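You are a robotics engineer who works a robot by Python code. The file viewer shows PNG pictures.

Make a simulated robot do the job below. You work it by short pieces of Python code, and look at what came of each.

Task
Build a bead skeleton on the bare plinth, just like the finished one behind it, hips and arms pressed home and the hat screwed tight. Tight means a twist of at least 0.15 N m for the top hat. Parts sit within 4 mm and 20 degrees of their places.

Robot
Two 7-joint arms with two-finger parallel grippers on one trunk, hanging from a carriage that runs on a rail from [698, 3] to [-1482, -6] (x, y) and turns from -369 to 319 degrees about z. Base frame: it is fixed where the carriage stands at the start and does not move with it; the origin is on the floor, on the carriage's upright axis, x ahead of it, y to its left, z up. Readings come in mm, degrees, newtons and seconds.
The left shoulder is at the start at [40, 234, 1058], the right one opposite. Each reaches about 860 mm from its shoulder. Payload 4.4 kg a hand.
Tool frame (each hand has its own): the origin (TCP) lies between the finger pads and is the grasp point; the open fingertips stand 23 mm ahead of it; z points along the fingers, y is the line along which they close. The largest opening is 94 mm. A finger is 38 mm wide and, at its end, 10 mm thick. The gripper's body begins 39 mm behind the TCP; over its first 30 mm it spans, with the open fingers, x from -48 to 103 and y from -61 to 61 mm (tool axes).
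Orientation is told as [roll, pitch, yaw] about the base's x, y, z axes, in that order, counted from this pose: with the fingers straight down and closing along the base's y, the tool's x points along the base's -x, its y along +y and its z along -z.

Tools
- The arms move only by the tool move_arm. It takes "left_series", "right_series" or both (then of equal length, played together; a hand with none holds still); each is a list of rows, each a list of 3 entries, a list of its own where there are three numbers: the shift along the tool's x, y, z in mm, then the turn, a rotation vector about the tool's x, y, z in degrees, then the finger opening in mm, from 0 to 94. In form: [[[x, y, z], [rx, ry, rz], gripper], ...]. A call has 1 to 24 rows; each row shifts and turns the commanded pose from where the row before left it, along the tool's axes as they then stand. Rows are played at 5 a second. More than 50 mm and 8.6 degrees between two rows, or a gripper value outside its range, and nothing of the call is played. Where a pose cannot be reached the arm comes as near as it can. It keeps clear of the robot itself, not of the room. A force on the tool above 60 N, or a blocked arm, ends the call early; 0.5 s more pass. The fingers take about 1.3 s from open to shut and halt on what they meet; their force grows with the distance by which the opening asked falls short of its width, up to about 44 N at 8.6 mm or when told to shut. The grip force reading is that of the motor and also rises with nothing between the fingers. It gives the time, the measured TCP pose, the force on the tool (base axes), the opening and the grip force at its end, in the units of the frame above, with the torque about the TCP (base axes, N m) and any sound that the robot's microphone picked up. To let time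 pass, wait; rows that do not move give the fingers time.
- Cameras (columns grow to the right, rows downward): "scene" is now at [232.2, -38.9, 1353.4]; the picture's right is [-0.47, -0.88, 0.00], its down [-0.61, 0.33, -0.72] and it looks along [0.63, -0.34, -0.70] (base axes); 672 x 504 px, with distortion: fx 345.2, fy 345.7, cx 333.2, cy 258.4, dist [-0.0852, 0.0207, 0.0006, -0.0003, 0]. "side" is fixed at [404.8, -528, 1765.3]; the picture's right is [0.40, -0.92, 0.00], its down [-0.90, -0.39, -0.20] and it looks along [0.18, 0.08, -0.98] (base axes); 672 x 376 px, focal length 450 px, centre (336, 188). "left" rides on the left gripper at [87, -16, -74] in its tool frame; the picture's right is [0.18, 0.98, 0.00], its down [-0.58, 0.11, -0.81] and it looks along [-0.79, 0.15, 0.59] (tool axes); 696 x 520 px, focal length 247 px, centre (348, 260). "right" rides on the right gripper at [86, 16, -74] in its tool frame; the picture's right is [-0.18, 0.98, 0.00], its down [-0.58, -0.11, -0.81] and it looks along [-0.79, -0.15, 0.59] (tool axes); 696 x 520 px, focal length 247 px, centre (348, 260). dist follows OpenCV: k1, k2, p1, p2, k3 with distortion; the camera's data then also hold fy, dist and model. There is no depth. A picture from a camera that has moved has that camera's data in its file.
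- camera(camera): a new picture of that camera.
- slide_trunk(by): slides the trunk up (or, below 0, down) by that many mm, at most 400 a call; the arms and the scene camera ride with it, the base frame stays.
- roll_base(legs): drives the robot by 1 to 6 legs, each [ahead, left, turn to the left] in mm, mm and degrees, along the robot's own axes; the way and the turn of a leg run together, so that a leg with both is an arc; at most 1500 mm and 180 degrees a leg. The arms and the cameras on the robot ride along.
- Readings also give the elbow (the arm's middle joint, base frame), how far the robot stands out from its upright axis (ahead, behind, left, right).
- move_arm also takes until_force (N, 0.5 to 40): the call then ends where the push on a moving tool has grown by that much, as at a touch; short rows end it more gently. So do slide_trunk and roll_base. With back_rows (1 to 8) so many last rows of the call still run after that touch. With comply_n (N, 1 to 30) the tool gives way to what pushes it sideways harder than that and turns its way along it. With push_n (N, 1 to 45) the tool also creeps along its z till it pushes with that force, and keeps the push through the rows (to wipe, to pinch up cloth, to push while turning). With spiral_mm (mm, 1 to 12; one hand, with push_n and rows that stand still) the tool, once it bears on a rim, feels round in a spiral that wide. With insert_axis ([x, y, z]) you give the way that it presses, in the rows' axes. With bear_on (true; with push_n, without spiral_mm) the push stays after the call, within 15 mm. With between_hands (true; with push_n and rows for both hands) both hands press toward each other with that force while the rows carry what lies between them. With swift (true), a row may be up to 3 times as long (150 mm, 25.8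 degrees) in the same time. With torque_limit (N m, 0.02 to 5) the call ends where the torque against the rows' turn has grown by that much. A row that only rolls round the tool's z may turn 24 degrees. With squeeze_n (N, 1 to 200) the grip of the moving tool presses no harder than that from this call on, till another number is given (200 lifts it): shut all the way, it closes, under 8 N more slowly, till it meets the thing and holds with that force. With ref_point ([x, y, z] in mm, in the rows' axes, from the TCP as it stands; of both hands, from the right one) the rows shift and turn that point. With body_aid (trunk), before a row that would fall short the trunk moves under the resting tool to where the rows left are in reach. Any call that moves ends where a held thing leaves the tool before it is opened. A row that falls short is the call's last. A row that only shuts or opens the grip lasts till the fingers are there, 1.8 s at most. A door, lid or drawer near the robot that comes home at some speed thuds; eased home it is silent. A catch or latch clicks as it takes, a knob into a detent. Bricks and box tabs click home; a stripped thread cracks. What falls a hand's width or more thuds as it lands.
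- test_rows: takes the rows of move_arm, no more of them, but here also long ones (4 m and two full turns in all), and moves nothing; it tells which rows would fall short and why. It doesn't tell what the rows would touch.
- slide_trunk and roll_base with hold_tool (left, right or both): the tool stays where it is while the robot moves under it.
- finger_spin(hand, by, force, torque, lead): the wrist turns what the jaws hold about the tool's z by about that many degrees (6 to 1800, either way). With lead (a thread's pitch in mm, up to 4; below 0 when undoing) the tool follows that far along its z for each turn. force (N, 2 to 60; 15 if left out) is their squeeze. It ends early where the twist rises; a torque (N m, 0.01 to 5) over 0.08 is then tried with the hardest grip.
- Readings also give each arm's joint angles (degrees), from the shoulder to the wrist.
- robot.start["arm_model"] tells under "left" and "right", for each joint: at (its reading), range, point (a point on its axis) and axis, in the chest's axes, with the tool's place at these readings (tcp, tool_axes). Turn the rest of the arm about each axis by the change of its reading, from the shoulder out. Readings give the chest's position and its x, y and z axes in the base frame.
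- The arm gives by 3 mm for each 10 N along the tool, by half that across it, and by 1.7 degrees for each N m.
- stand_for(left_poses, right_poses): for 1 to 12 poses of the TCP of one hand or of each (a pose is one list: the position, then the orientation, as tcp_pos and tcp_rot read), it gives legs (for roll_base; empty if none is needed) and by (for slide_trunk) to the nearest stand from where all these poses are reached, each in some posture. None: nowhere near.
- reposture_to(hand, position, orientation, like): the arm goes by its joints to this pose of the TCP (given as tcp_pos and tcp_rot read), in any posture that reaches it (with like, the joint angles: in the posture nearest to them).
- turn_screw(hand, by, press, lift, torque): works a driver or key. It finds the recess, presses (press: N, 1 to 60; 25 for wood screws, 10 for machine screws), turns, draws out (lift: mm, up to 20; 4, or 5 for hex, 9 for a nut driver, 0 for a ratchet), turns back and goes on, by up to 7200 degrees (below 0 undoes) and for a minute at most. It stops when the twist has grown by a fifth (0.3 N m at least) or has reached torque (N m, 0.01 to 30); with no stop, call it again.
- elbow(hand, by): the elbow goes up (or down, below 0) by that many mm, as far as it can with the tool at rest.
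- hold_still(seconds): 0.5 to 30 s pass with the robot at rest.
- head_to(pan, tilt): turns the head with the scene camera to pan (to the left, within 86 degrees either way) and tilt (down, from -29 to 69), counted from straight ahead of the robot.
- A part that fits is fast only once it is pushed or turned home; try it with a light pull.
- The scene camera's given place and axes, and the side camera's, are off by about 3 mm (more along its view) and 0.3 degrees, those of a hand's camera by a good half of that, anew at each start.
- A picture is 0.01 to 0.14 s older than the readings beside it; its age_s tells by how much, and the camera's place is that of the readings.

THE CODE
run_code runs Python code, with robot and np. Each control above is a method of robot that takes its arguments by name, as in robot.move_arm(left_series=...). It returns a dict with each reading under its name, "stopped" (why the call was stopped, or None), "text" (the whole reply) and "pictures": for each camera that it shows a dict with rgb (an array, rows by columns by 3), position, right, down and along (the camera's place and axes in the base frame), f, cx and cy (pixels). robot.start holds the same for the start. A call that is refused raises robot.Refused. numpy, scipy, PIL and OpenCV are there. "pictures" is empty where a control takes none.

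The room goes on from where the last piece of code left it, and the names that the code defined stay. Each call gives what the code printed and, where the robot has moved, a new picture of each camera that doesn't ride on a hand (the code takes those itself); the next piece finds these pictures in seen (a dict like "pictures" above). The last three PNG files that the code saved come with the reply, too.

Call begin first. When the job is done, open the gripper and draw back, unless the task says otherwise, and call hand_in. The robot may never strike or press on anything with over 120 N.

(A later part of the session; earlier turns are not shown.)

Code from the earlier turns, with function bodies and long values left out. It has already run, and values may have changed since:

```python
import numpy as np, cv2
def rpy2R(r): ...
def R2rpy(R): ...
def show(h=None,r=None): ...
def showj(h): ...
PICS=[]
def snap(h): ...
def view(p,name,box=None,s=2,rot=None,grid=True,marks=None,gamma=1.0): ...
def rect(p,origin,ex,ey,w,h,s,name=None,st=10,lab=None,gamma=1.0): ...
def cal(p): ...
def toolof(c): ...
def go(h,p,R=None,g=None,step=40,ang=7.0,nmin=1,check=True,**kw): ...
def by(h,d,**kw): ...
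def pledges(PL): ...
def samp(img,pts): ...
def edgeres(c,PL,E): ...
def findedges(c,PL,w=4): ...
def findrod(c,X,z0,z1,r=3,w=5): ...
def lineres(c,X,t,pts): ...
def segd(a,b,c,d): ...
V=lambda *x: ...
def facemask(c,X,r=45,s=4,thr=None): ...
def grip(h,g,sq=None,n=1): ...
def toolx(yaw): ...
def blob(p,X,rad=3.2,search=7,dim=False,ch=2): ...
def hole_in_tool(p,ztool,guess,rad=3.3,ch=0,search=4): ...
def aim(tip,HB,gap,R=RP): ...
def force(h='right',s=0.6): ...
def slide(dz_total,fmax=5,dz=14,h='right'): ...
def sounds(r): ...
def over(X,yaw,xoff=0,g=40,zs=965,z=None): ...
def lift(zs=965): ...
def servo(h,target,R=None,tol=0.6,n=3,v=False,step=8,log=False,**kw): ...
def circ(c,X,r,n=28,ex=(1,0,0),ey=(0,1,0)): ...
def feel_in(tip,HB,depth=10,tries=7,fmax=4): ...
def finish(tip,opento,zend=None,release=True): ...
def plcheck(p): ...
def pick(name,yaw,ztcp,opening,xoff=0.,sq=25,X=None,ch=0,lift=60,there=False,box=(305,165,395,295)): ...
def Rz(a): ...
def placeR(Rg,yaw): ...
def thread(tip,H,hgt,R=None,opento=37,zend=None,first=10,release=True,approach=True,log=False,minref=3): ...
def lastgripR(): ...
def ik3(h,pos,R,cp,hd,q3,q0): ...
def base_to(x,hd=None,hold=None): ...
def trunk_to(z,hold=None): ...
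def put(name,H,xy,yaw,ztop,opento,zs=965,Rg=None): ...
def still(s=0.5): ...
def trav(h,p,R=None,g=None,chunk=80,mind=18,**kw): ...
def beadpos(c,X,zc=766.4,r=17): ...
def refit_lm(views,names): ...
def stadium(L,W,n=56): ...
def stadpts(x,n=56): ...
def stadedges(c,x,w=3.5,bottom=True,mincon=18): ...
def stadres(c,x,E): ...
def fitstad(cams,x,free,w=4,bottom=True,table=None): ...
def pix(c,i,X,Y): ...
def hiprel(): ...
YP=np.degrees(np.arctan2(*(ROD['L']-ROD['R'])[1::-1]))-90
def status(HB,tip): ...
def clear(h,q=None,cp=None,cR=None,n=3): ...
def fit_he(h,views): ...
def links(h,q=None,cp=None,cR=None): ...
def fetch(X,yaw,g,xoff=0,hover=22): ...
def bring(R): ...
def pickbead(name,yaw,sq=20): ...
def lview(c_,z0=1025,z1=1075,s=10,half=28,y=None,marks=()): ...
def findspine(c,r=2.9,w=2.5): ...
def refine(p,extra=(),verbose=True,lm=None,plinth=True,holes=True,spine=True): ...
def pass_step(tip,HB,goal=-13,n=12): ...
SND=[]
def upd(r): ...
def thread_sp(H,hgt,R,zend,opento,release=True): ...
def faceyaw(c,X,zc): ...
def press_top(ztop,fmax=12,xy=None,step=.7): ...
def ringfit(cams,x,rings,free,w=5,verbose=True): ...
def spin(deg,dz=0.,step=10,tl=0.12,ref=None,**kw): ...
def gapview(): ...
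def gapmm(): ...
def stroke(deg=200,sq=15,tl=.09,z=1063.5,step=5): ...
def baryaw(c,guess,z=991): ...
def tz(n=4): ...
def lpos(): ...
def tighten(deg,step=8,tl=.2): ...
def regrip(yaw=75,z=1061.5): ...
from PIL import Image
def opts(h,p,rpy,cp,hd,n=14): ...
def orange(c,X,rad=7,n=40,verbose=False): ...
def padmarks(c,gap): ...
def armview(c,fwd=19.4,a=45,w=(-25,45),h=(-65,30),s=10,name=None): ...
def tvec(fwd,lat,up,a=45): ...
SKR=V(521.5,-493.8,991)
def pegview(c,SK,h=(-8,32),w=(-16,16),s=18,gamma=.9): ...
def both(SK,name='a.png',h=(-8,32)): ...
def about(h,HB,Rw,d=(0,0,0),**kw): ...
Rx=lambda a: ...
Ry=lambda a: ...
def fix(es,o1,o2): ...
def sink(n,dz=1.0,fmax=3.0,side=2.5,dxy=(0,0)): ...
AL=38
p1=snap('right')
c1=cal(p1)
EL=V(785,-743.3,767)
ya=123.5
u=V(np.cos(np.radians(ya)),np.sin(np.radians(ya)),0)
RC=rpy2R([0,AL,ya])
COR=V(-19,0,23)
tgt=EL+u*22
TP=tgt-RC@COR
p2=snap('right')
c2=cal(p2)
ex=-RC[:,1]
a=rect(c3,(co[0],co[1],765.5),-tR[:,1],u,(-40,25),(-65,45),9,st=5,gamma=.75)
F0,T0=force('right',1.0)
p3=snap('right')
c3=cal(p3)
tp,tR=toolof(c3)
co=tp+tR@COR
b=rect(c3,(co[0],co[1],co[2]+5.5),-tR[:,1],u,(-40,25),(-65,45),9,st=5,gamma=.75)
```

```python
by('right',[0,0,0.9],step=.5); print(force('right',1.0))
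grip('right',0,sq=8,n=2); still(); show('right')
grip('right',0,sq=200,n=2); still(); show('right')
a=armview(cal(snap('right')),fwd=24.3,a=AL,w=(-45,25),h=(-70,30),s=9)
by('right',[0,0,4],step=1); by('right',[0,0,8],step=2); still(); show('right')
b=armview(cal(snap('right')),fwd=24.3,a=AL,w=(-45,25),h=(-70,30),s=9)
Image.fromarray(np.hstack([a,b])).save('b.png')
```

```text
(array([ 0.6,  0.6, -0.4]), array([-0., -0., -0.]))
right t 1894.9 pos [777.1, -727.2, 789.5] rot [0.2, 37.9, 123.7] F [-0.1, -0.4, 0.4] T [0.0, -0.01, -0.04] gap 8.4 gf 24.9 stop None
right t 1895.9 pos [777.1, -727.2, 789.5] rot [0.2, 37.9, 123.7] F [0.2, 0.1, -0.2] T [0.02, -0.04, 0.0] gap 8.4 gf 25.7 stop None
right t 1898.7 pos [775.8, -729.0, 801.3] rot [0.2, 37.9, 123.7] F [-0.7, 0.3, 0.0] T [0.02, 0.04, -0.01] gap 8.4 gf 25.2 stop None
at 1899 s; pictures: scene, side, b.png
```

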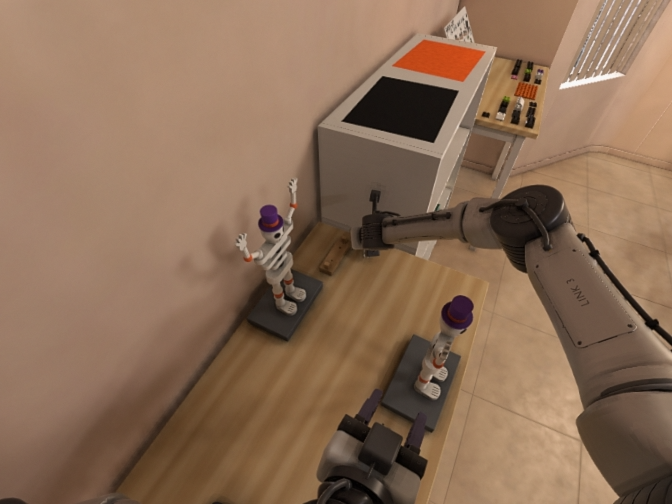

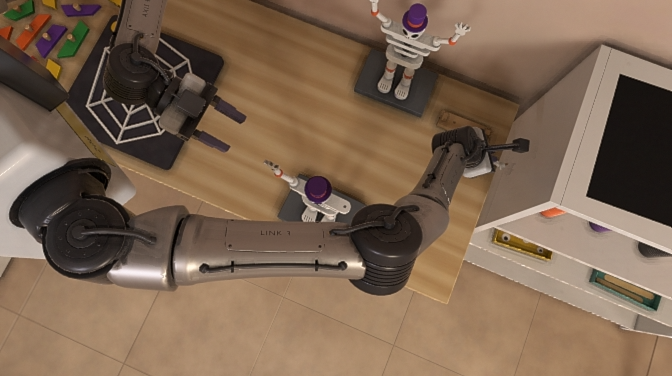

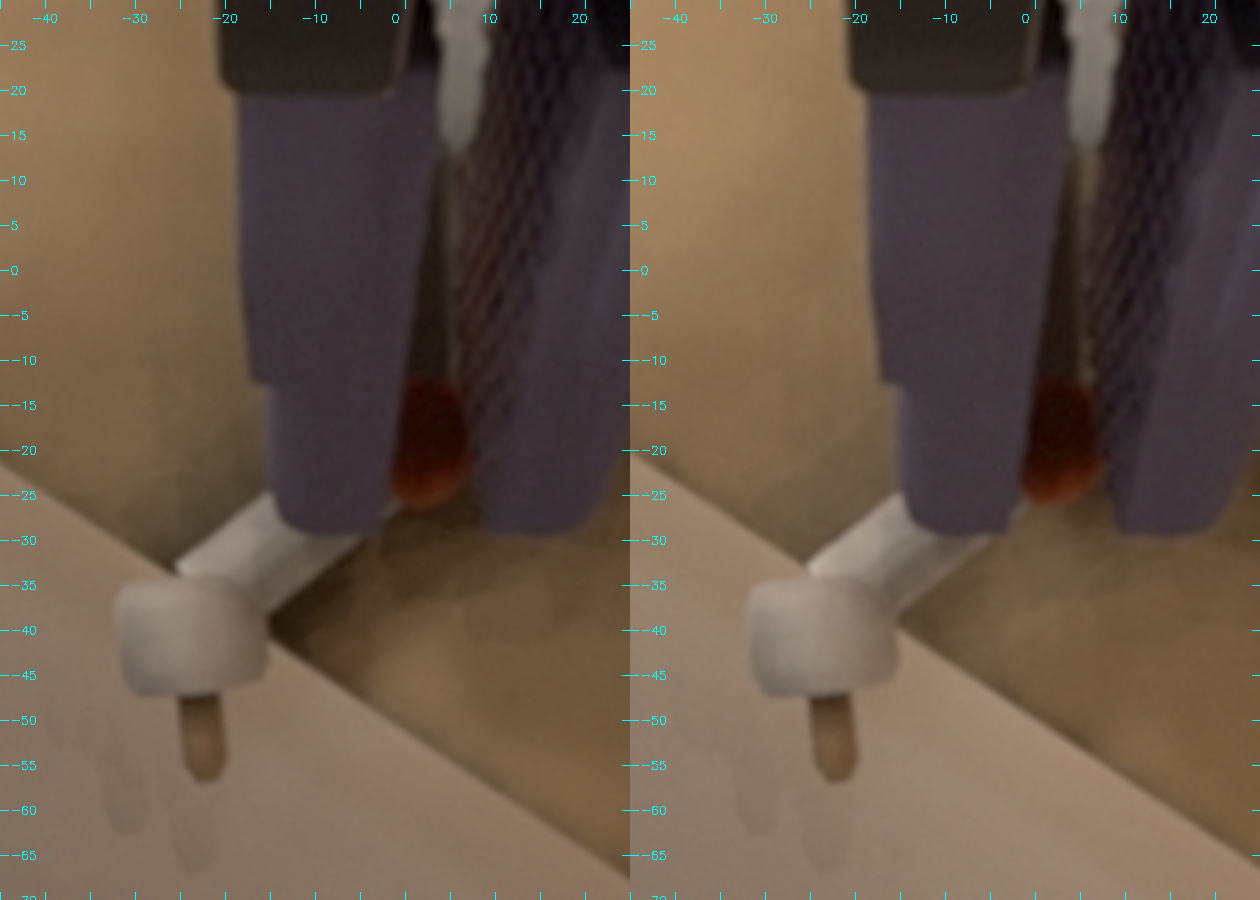

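```python
HBB=tvec(24.3,22.1,-56.9,AL); RJ=Rz(YP)@Rx(6.3)@rpy2R([0,-(90-AL),0])
trav('right',(765,-712,850),step=15); trav('right',(745,-680,930),step=25)
trav('right',(735,-640,1000),rpy2R([0,5,90])); showj('right')
trav('right',(735,-620,1070),rpy2R([0,-10,30])); showj('right')
trav('right',(745,-610,1150),RJ); showj('right'); print(clear('right'))
still(); b=armview(cal(snap('right')),fwd=24.3,a=AL,w=(-45,25),h=(-70,30),s=9,name='b.png'); show('right')
base_to(40); show('right'); show('left'); print(clear('right'),clear('left'))
```

```text
right q [104.7, 55.1, -115.2, 82.2, 95.1, -78.4, -89.9] elbow [412.3, -588.3, 1222.0] chest [390.2, 2.3, 1174.7] base [390.3, 1.1, -25.3]
right q [110.2, 58.7, -111.5, 83.9, 106.1, -79.1, -32.6] elbow [388.8, -591.5, 1239.1] chest [389.8, 1.3, 1175.6] base [390.3, 1.1, -25.3]
right q [112.9, 74.0, -105.9, 102.4, 97.0, -42.3, 8.5] elbow [290.4, -597.2, 1218.4] chest [390.0, 1.2, 1175.2] base [390.3, 1.1, -25.3]
[(154, 'cam', 'hat'), (162, 'cam', 'skull'), (163, 'cam', 'bar')]
right t 1911.6 pos [744.2, -610.2, 1149.8] rot [10.4, -51.6, -10.8] F [0.8, 1.0, -0.4] T [0.01, 0.04, 0.01] gap 8.4 gf 24.8 stop None
base [49.0, 2.3, -24.7] None 
right t 1914.8 pos [405.7, -609.3, 1150.5] rot [10.4, -51.6, -10.3] F [0.0, 0.4, -0.4] T [0.04, -0.02, 0.02] gap 8.4 gf 25.0 stop None
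left t 1914.8 pos [217.0, -255.9, 1041.2] rot [-0.2, -65.1, -92.4] F [0.1, -0.2, 0.0] T [-0.02, 0.03, -0.01] gap 46.0 gf 0.0 stop None
[(215, 'body', 'hat'), (227, 'body', 'skull'), (231, 'body', 'spine')] [(189, 'elbow', 'table'), (202, 'cam', 'table'), (215, 'upper', 'table')]
at 1915 s; pictures: scene, side, b.png
```

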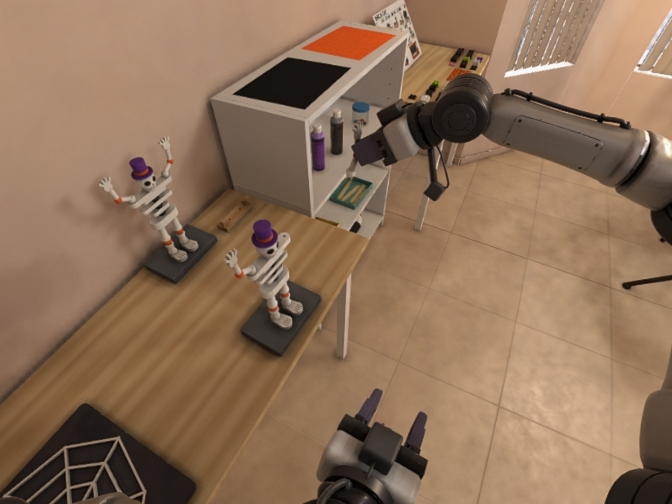

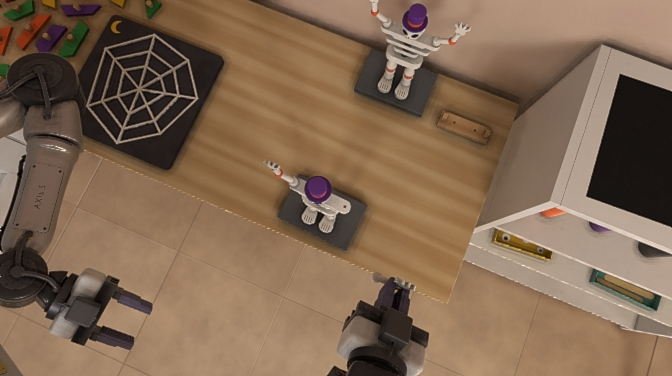

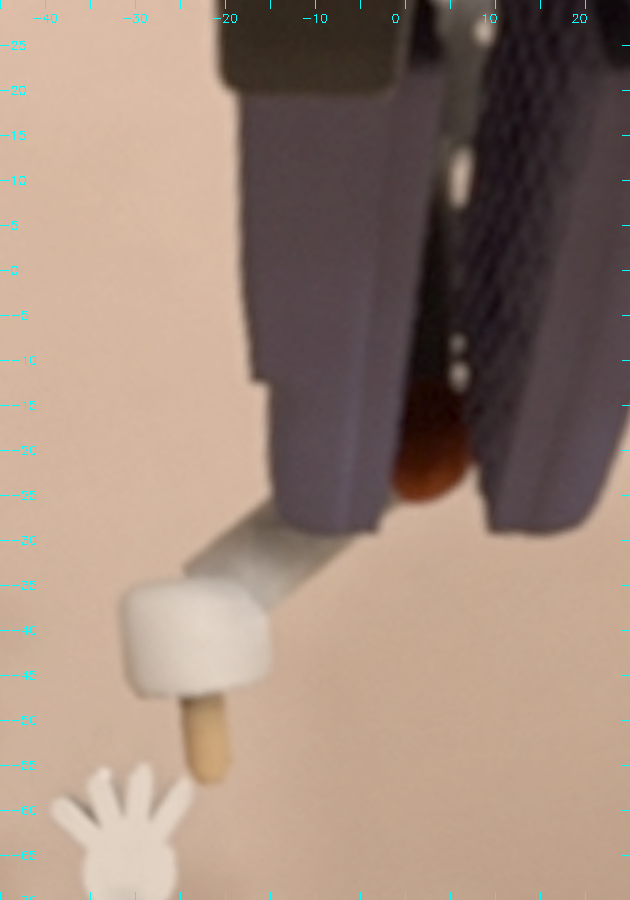

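```python
RL2=rpy2R([0,-45,-92])
trav('left',(380,-290,1055),RL2,g=46); showj('left'); print(clear('left'))
trav('left',(432,-392,1058),RL2,step=20); showj('left'); print(clear('left'))
trav('right',(405,-520,1075),RJ); showj('right'); print(clear('right'))
still(); pl=snap('left'); pr=snap('right'); cl=cal(pl); cr=cal(pr); tp,tR=toolof(cr); tip=tp+tR@HBB; print(tip,R2rpy(tR),cl['position'])
view(pl,'a.png',s=2)
rect(cl,tip*[1,1,0],-Rz(YP)[:,0],(0,0,1),(-30,30),(tip[2]-10,tip[2]+100),9,'b.png',st=5);
```

```text
left q [84.5, 15.5, -86.3, 115.8, 59.3, -57.4, 39.5] elbow [544.3, 107.8, 1142.6] chest [47.6, 0.3, 1178.7] base [48.7, 2.3, -24.7]
[(120, 'body', 'armL'), (141, 'neck', 'armL'), (146, 'body', 'armL2')]
least clearance (32, 'body', 'armL')
left q [85.4, 4.1, -85.8, 90.2, 68.8, -51.7, 23.6] elbow [520.0, 35.1, 1153.4] chest [47.0, 0.3, 1182.3] base [48.7, 2.3, -24.7]
[(32, 'body', 'armL'), (54, 'neck', 'armL'), (74, 'body', 'armL2')]
right q [104.9, 73.2, -108.6, 118.4, 67.6, -35.6, 39.0] elbow [-40.3, -602.5, 1204.5] chest [47.1, 0.3, 1182.3] base [48.7, 2.3, -24.7]
[(145, 'body', 'hat'), (153, 'body', 'skull'), (158, 'neck', 'hat')]
[ 431.3 -491.3 1021.5] [ 10.4 -51.6 -10.8] [ 420.1 -277.  1049.1]
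at 1922 s; pictures: scene, side, a.png, b.png
```

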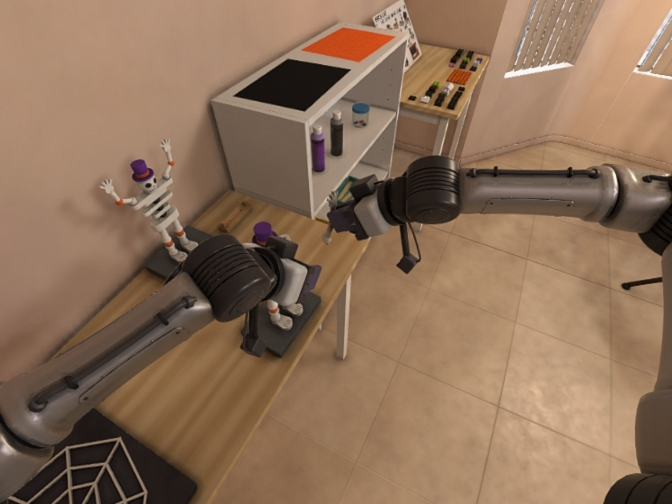

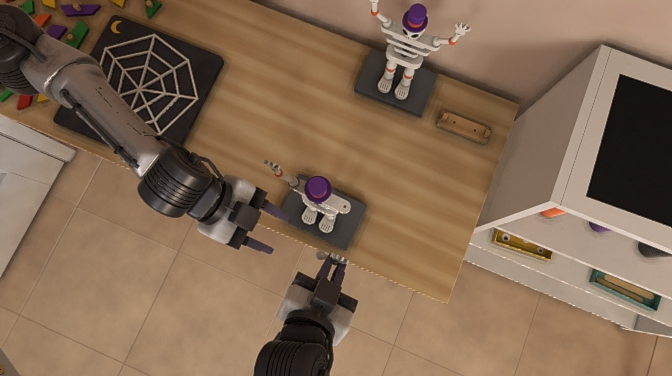

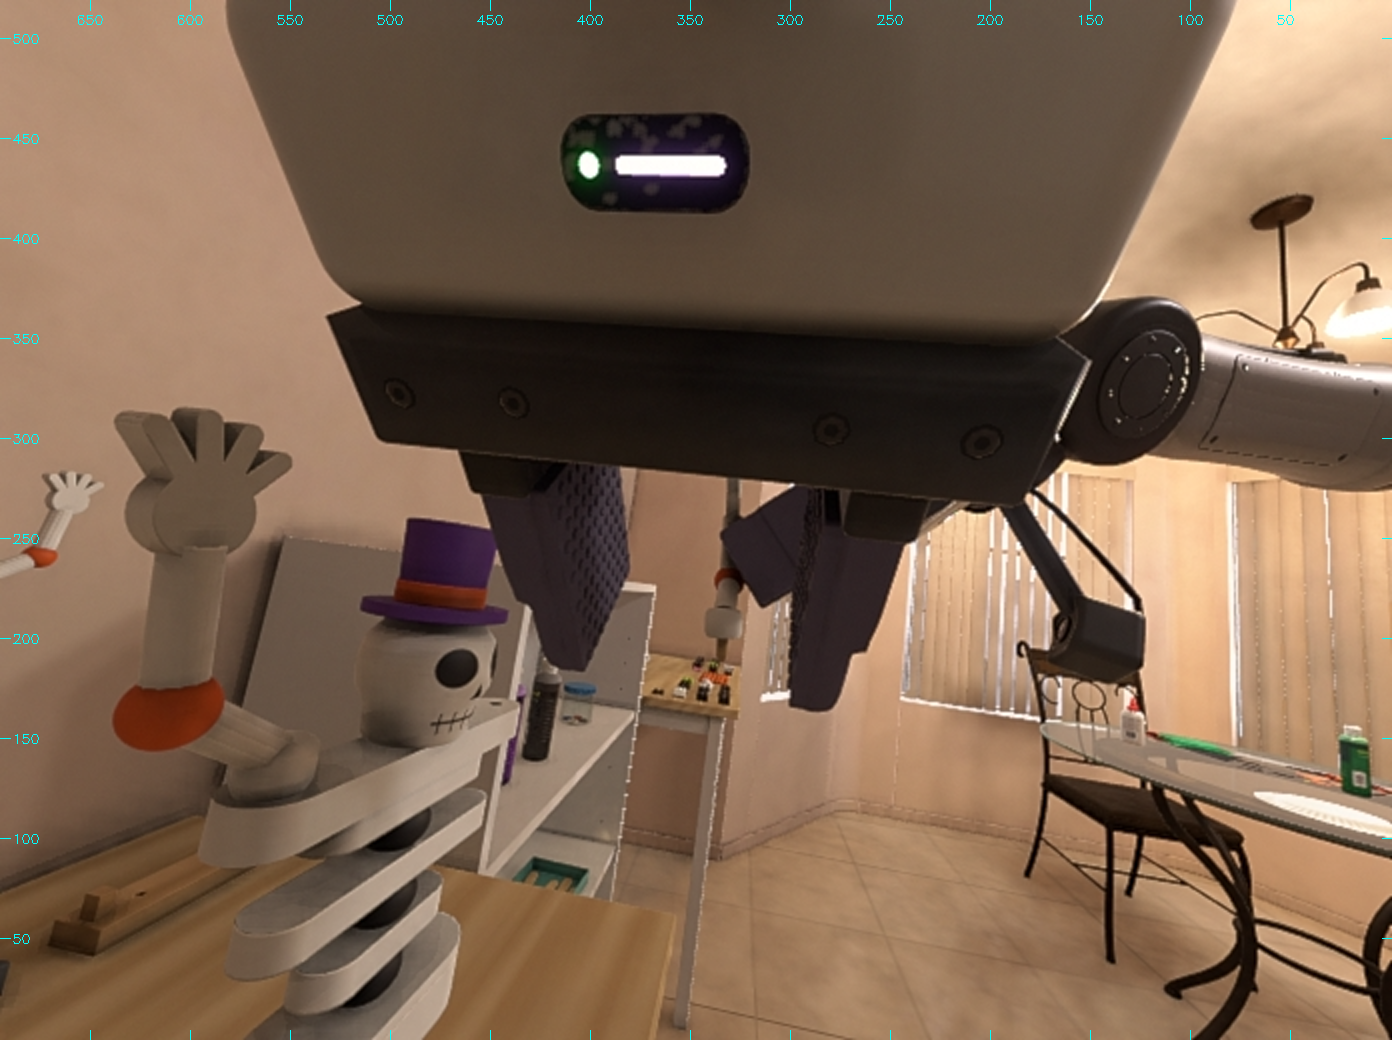

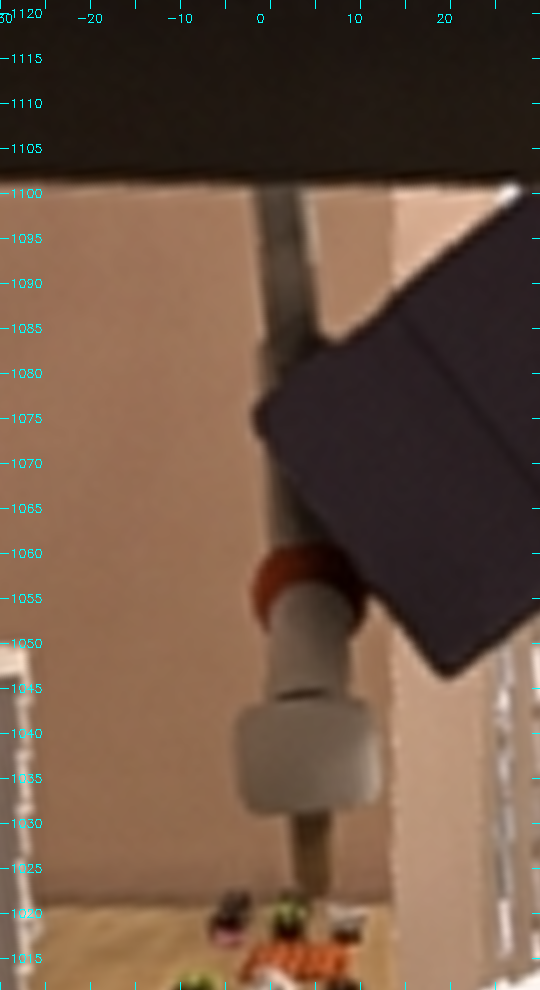

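```python
HBB=tvec(21,21.95,-56.05,AL); RJ=Rz(YP)@Rx(6.3)@rpy2R([0,-(90-AL)-4.5,0]); print(RJ@HBB)
go('left',(412,-385,1060),RL2,step=10)
trav('right',(440,-525,1075),RJ,step=15)
trav('right',SKR+[0,0,22]-RJ@HBB,RJ,step=10); showj('right'); print(clear('right'),clear('left'))
by('right',[0,0,-8],step=2)
cs,es=both(SKR); print(es); show('right')
view(PICS[-1],'b.png',box=(380,120,540,260),s=7); view(PICS[-2],'c.png',s=2);
```

```text
[ 26.6  26.6 -51.5]
right q [102.1, 60.3, -109.2, 105.2, 61.9, -28.4, 45.8] elbow [45.1, -600.4, 1208.6] chest [46.2, 1.1, 1174.2] base [48.7, 2.3, -24.7]
[(66, 'body', 'hat'), (78, 'body', 'skull'), (82, 'body', 'spine')] [(51, 'body', 'armL'), (74, 'neck', 'armL'), (88, 'body', 'armL2')]
  hole found, turn 18.5 mrad
  hole found, turn 3.3 mrad
(array([ 0., -1.,  0.]), array([-0.9, -0.5,  0. ]))
right t 1927.2 pos [494.8, -519.8, 1055.3] rot [11.2, -55.9, -12.1] F [-0.1, -0.1, -1.3] T [0.01, -0.02, 0.0] gap 8.4 gf 25.5 stop None
at 1927 s; pictures: scene, side, a.png, b.png, c.png
```

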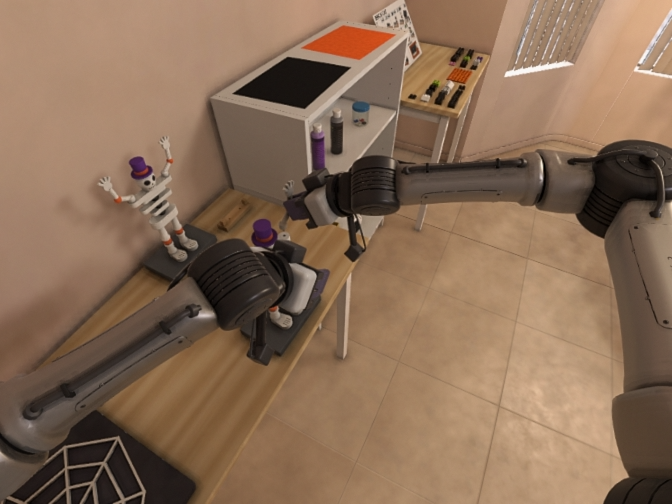

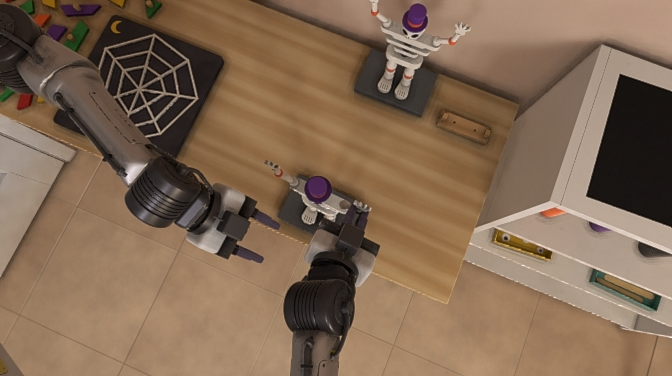

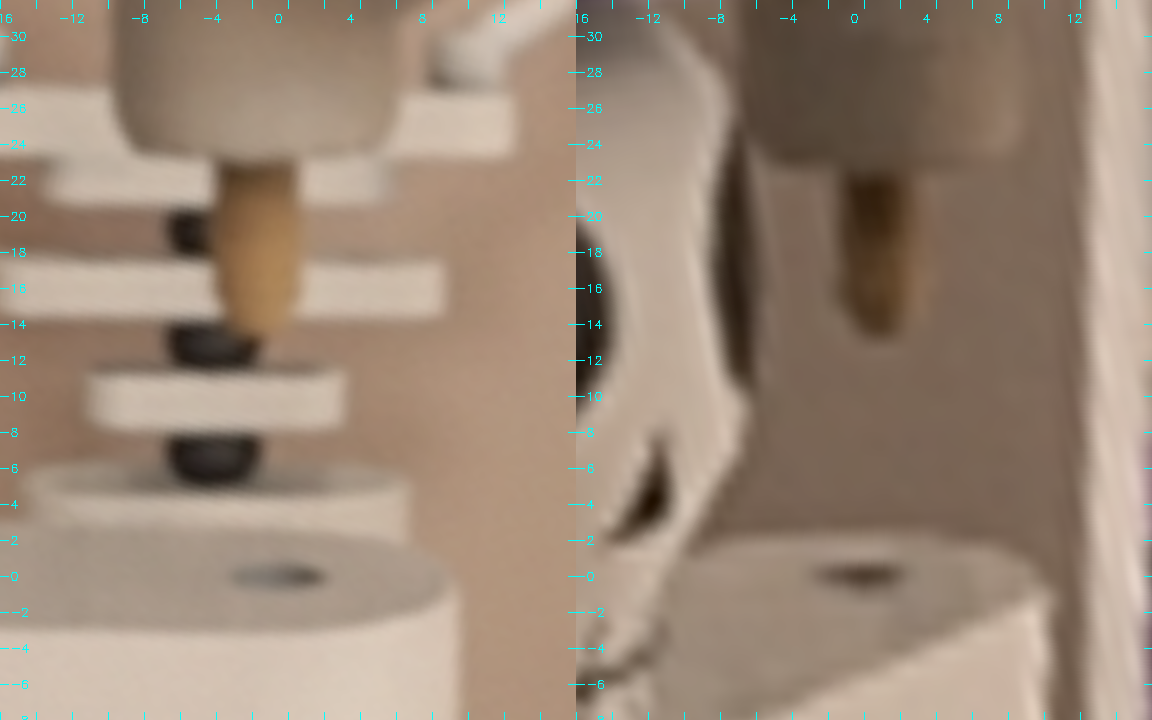

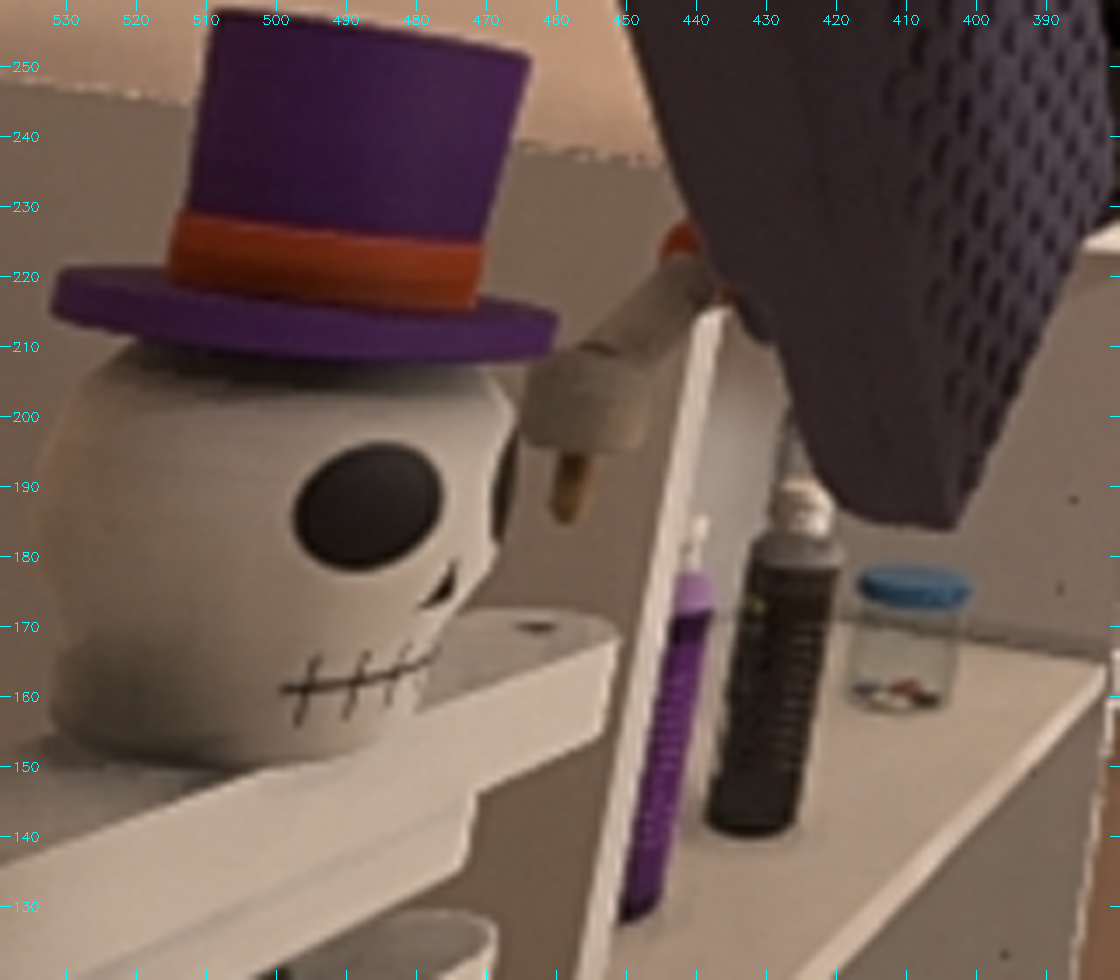

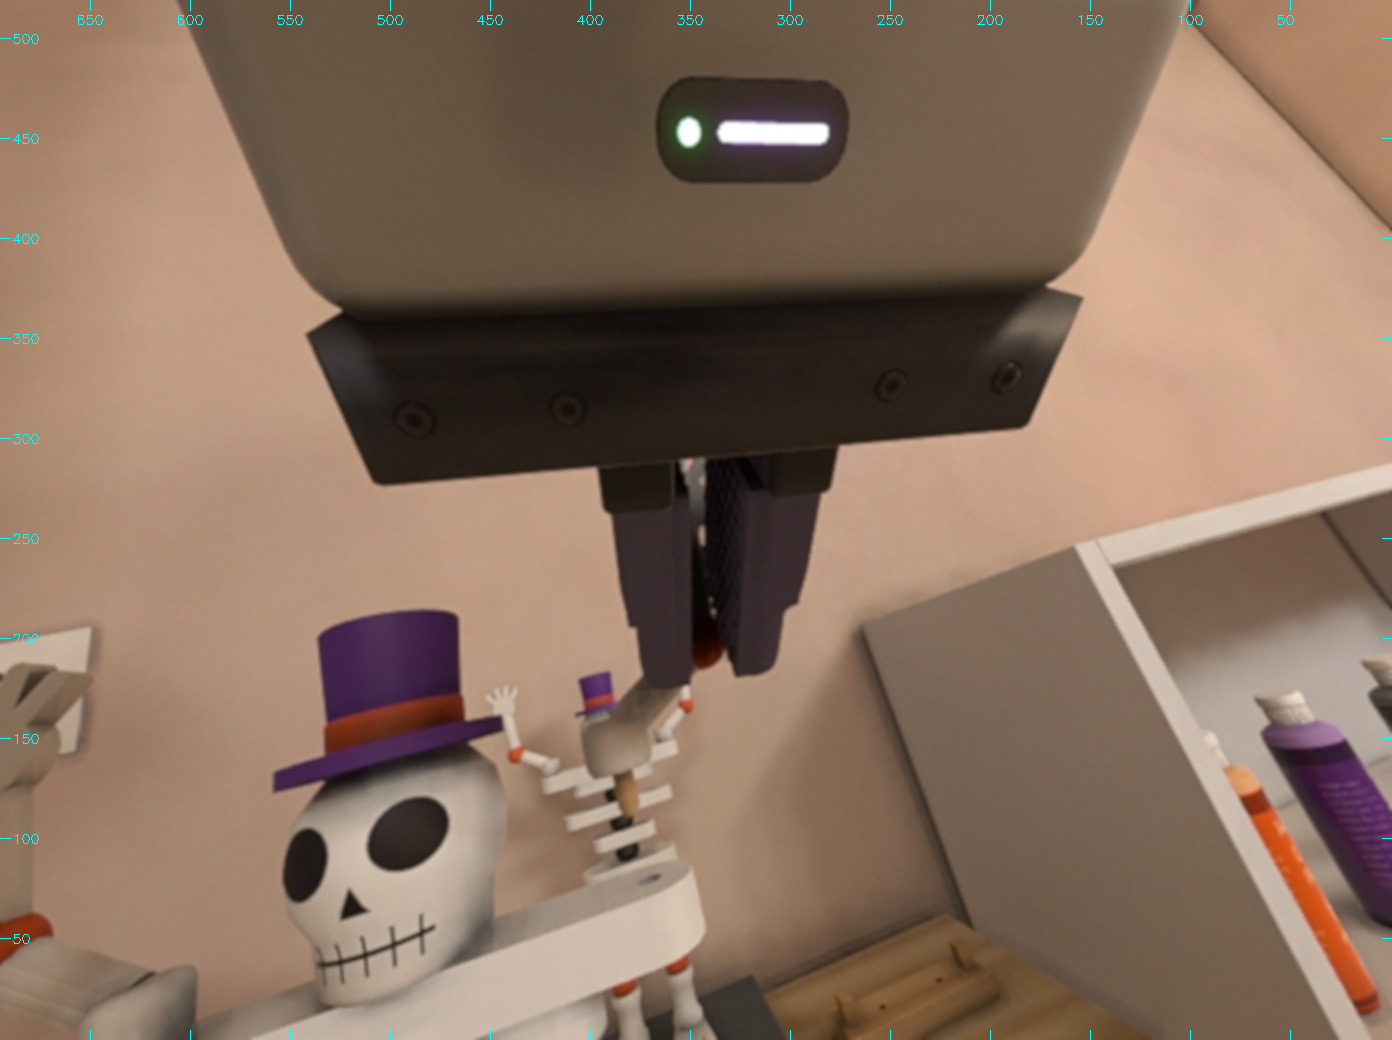

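```python
d=fix(es,-1.05,1.2); print(d)
by('right',d+[0,0,-4],step=1); by('right',[0,0,-5],step=1)
cs,es=both(SKR,h=(-8,26)); show('right')
```

```text
[ 1.9 -1.   0. ]
  hole not found
  hole found, turn 3.3 mrad
right t 1930.3 pos [497.3, -519.5, 1046.3] rot [11.2, -55.9, -12.1] F [-1.1, 0.0, 0.1] T [-0.01, 0.0, 0.01] gap 8.4 gf 25.5 stop None
at 1930 s; pictures: scene, side, a.png
```

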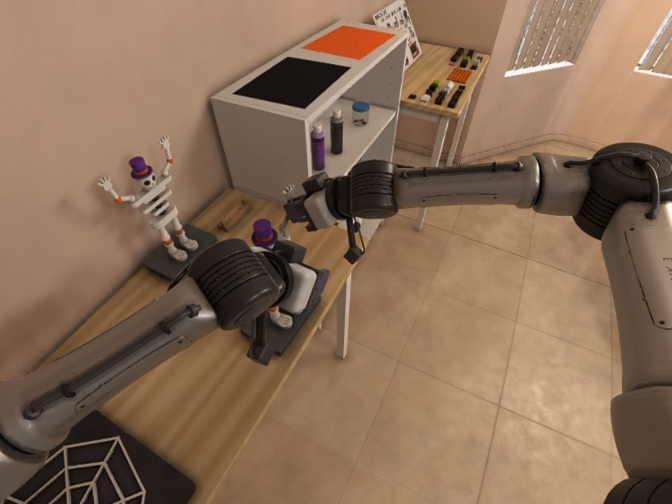

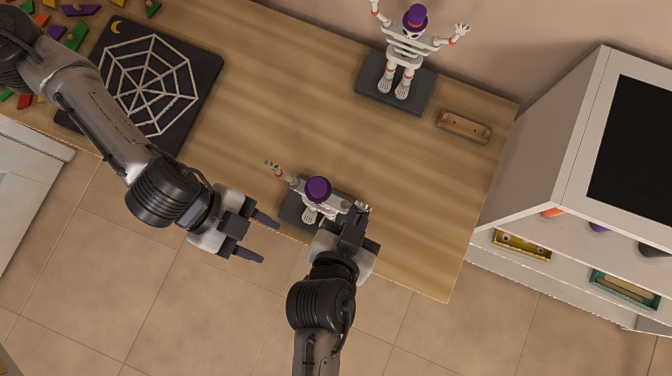

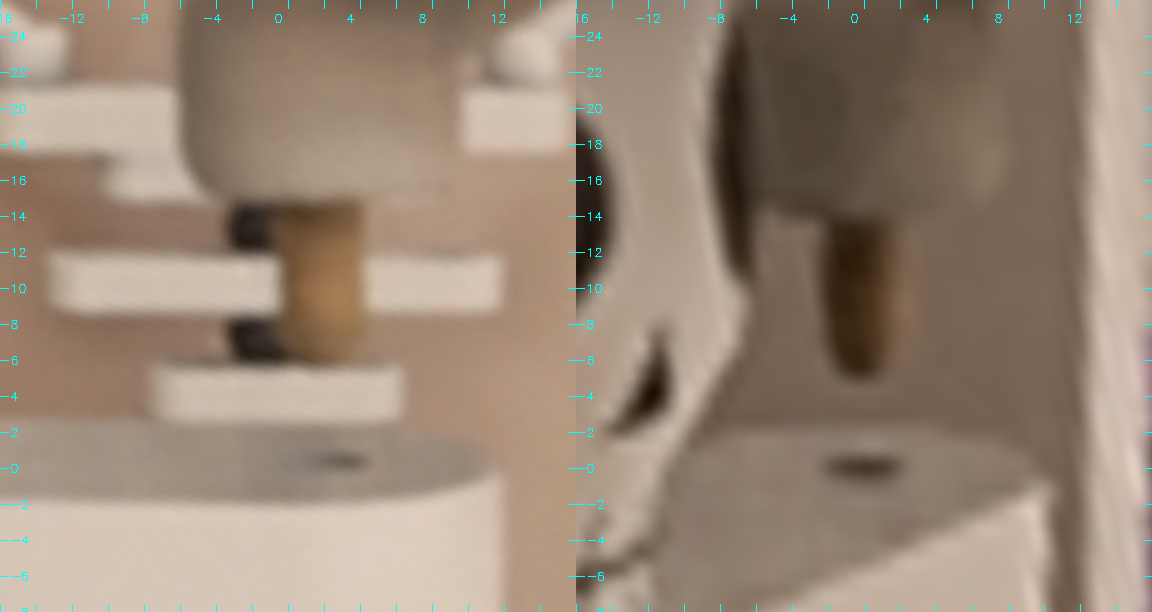

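```python
by('right',[0.1,0,-4.4],step=.8)
cs,es=both(SKR,h=(-8,26)); show('right')
```

```text
hole not found
  hole not found
right t 1932.2 pos [496.5, -520.8, 1043.0] rot [11.2, -55.9, -12.1] F [0.0, -0.4, 0.1] T [0.02, 0.01, 0.01] gap 8.4 gf 25.6 stop None
at 1932 s; pictures: scene, side, a.png
```

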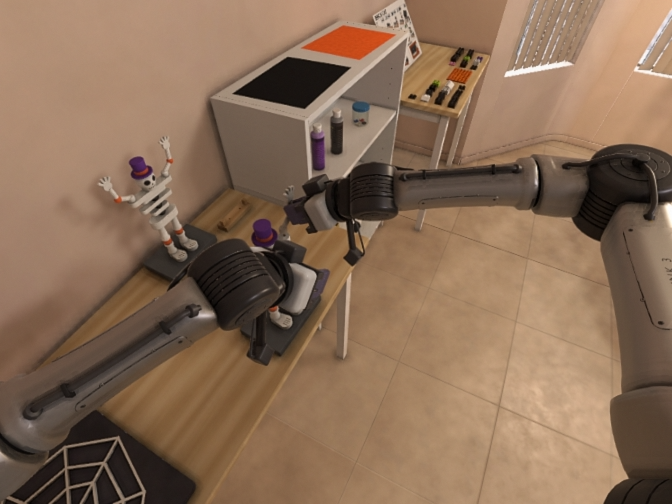

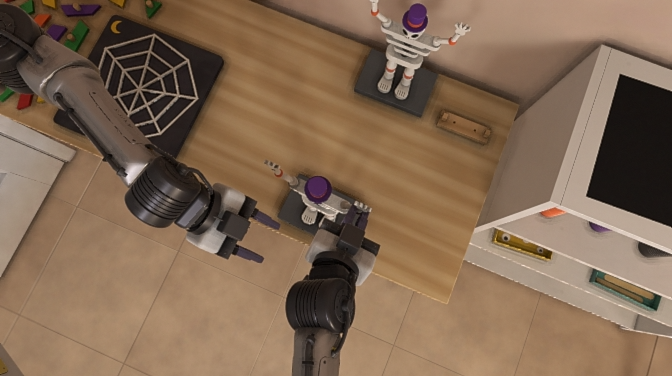

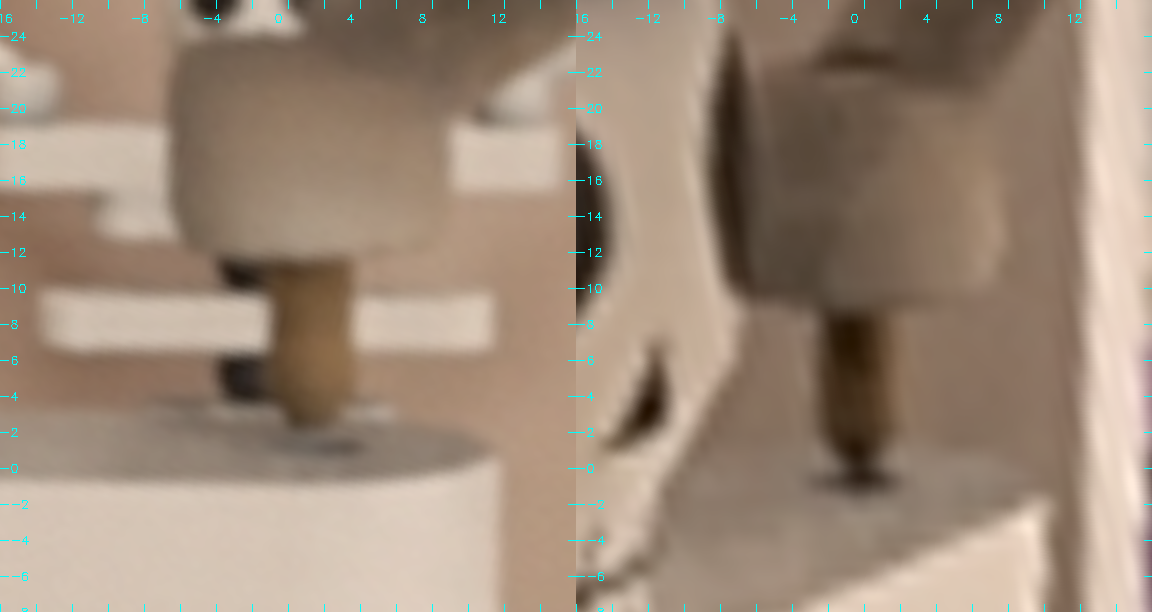

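```python
F0,T0=force('right',1.5); print('zero',F0,T0)
by('right',[0.1,-0.15,0],nmin=1)
sink(7,fmax=3,side=2.2)
cs,es=both(SKR,h=(-16,22)); show('right')
```

```text
zero [ 1.1  0.1 -0.9] [-0.  0.  0.]
0 z 1042.1 F [-1.2  0.1  0.8] T [ 0. -0.  0.]
1 z 1041.1 F [-1.3  0.6  0.1] T [ 0.  -0.  -0.1]
2 z 1040.1 F [-1.5  0.5  1. ] T [ 0.1 -0.   0.1]
3 z 1039.1 F [-2.2  0.4  0.9] T [0.1 0.  0. ]
  hole not found
  hole not found
right t 1940.9 pos [497.0, -521.7, 1039.7] rot [11.2, -55.8, -12.0] F [-0.8, 1.1, -1.0] T [0.04, 0.01, 0.01] gap 8.4 gf 25.3 stop None
at 1941 s; pictures: scene, side, a.png
```

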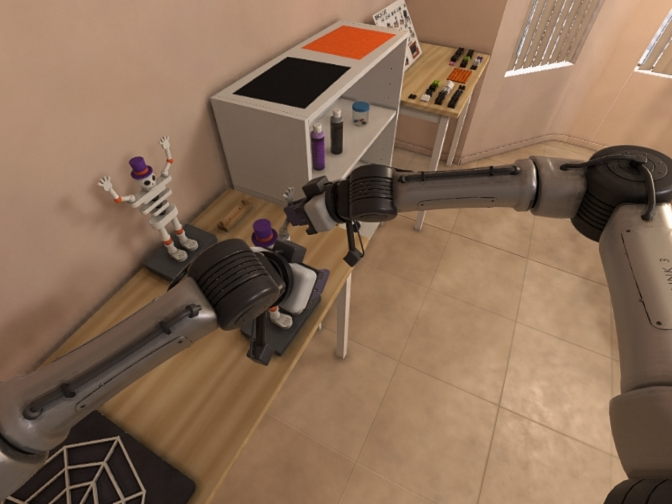

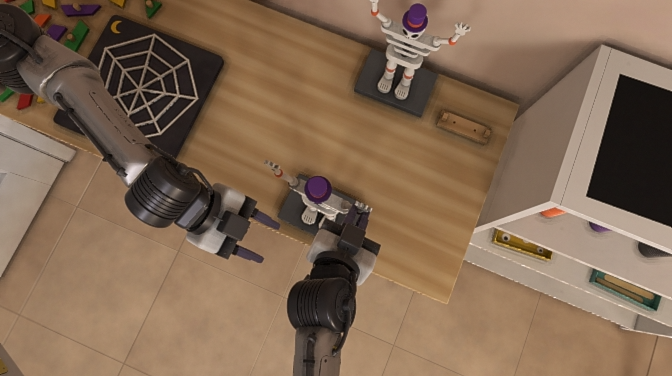

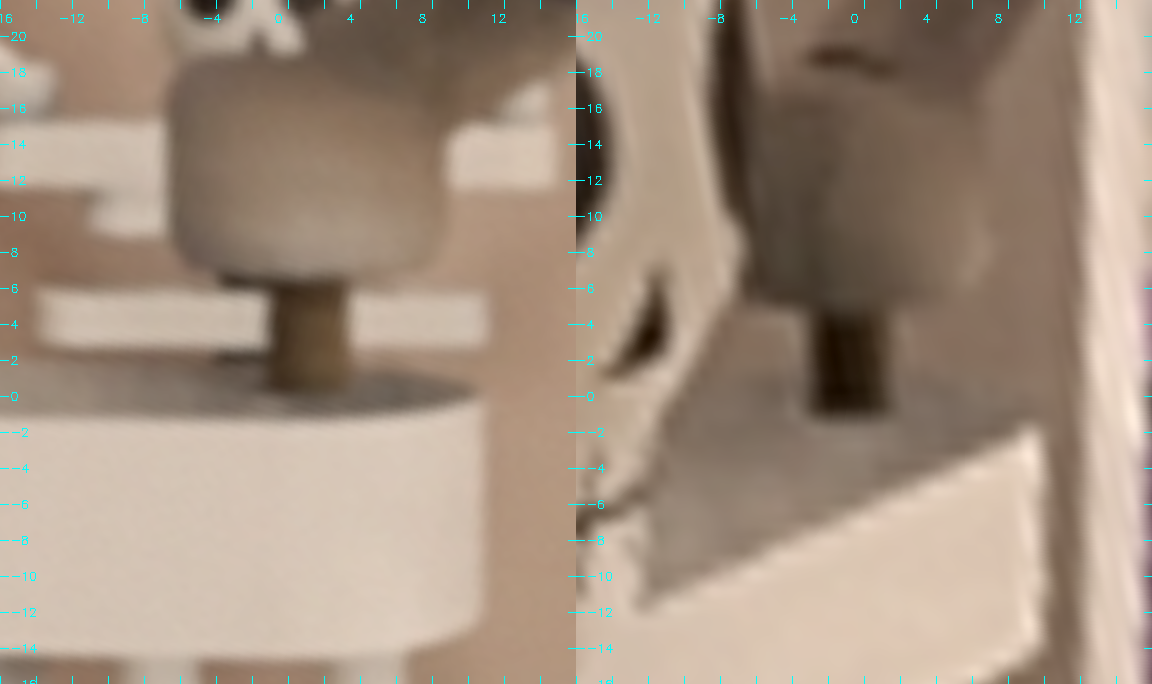

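```python
F0=V(0,0,-0.4); T0=V(0,0,0)
by('right',[-0.3,0.3,0],nmin=1)
sink(8,fmax=3,side=2.0)
cs,es=both(SKR,h=(-16,22)); show('right')
```

```text
0 z 1038.1 F [-0.9  0.7  0.3] T [ 0. -0.  0.]
1 z 1037.1 F [-0.2  1.1  0.3] T [0.1 0.  0. ]
2 z 1036.1 F [ 0.8  1.3 -0.5] T [ 0.1 -0.   0. ]
3 z 1035.1 F [ 0.1 -0.6  0.6] T [-0. -0. -0.]
4 z 1034.1 F [-0.1 -0.4  0. ] T [-0.  0.  0.]
   >>> SOUND at 1950.7 heard: snap
NOTE:  ['heard: snap']
5 z 1033.1 F [ 0.1 -0.6  0. ] T [ 0.1 -0.  -0. ]
  hole not found
  hole not found
right t 1952.2 pos [498.1, -521.1, 1032.8] rot [11.4, -55.8, -12.2] F [-0.2, -0.7, -0.1] T [0.08, -0.01, -0.01] gap 8.4 gf 25.3 stop None
at 1952 s; pictures: scene, side, a.png
```

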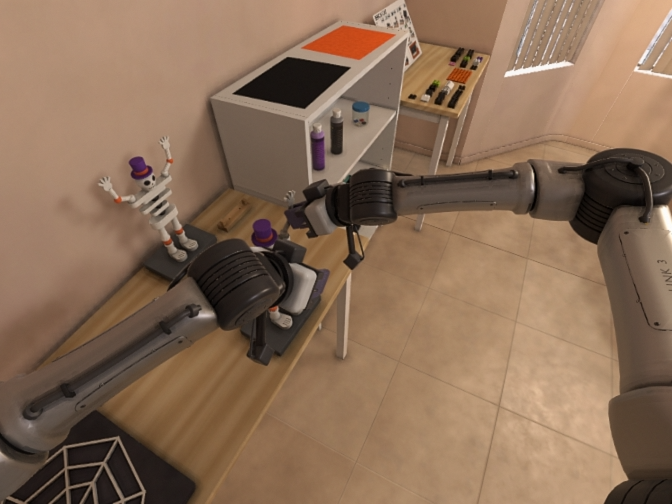

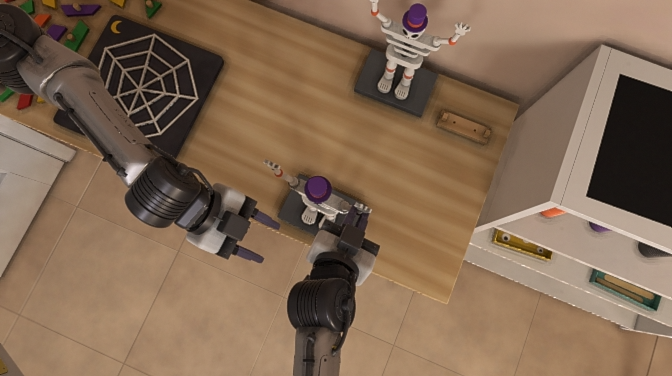

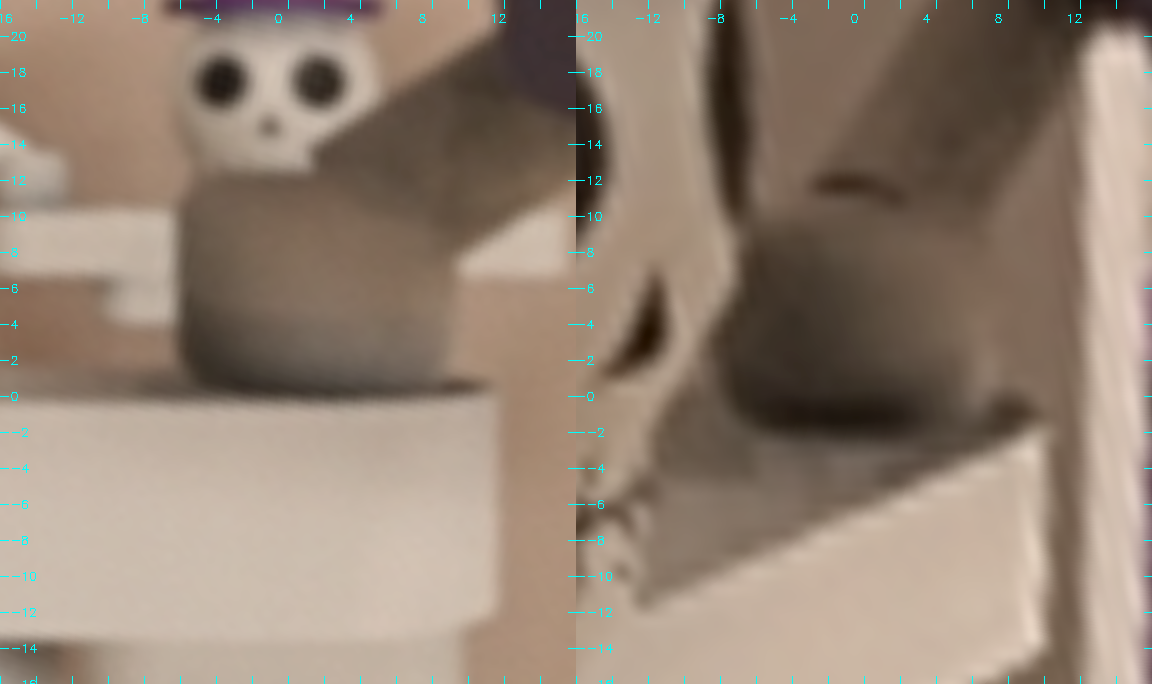

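```python
sink(4,dz=.5,fmax=1.8,side=1.8)
cs,es=both(SKR,h=(-16,22))
grip('right',13,n=2); still(); grip('right',24,n=1); still(); show('right')
pr=snap('right'); view(pr,'b.png',box=(220,40,560,300),s=4); print(SND[-4:])
```

```text
>>> SOUND at 1953.1 heard: pop
NOTE:  ['heard: pop']
0 z 1032.6 F [ 0.   0.2 -0.4] T [0.1 0.  0. ]
  hole not found
  hole not found
   >>> SOUND at 1956.4 heard: snap
NOTE:  ['heard: snap']
right t 1956.9 pos [496.5, -522.4, 1032.0] rot [11.3, -55.8, -12.1] F [0.6, 0.0, -0.3] T [0.0, -0.01, -0.03] gap 23.6 gf 0.0 stop None
[(1830.8, 'heard: snap'), (1950.7, 'heard: snap'), (1953.1, 'heard: pop'), (1956.4, 'heard: snap')]
at 1957 s; pictures: scene, side, a.png, b.png
```

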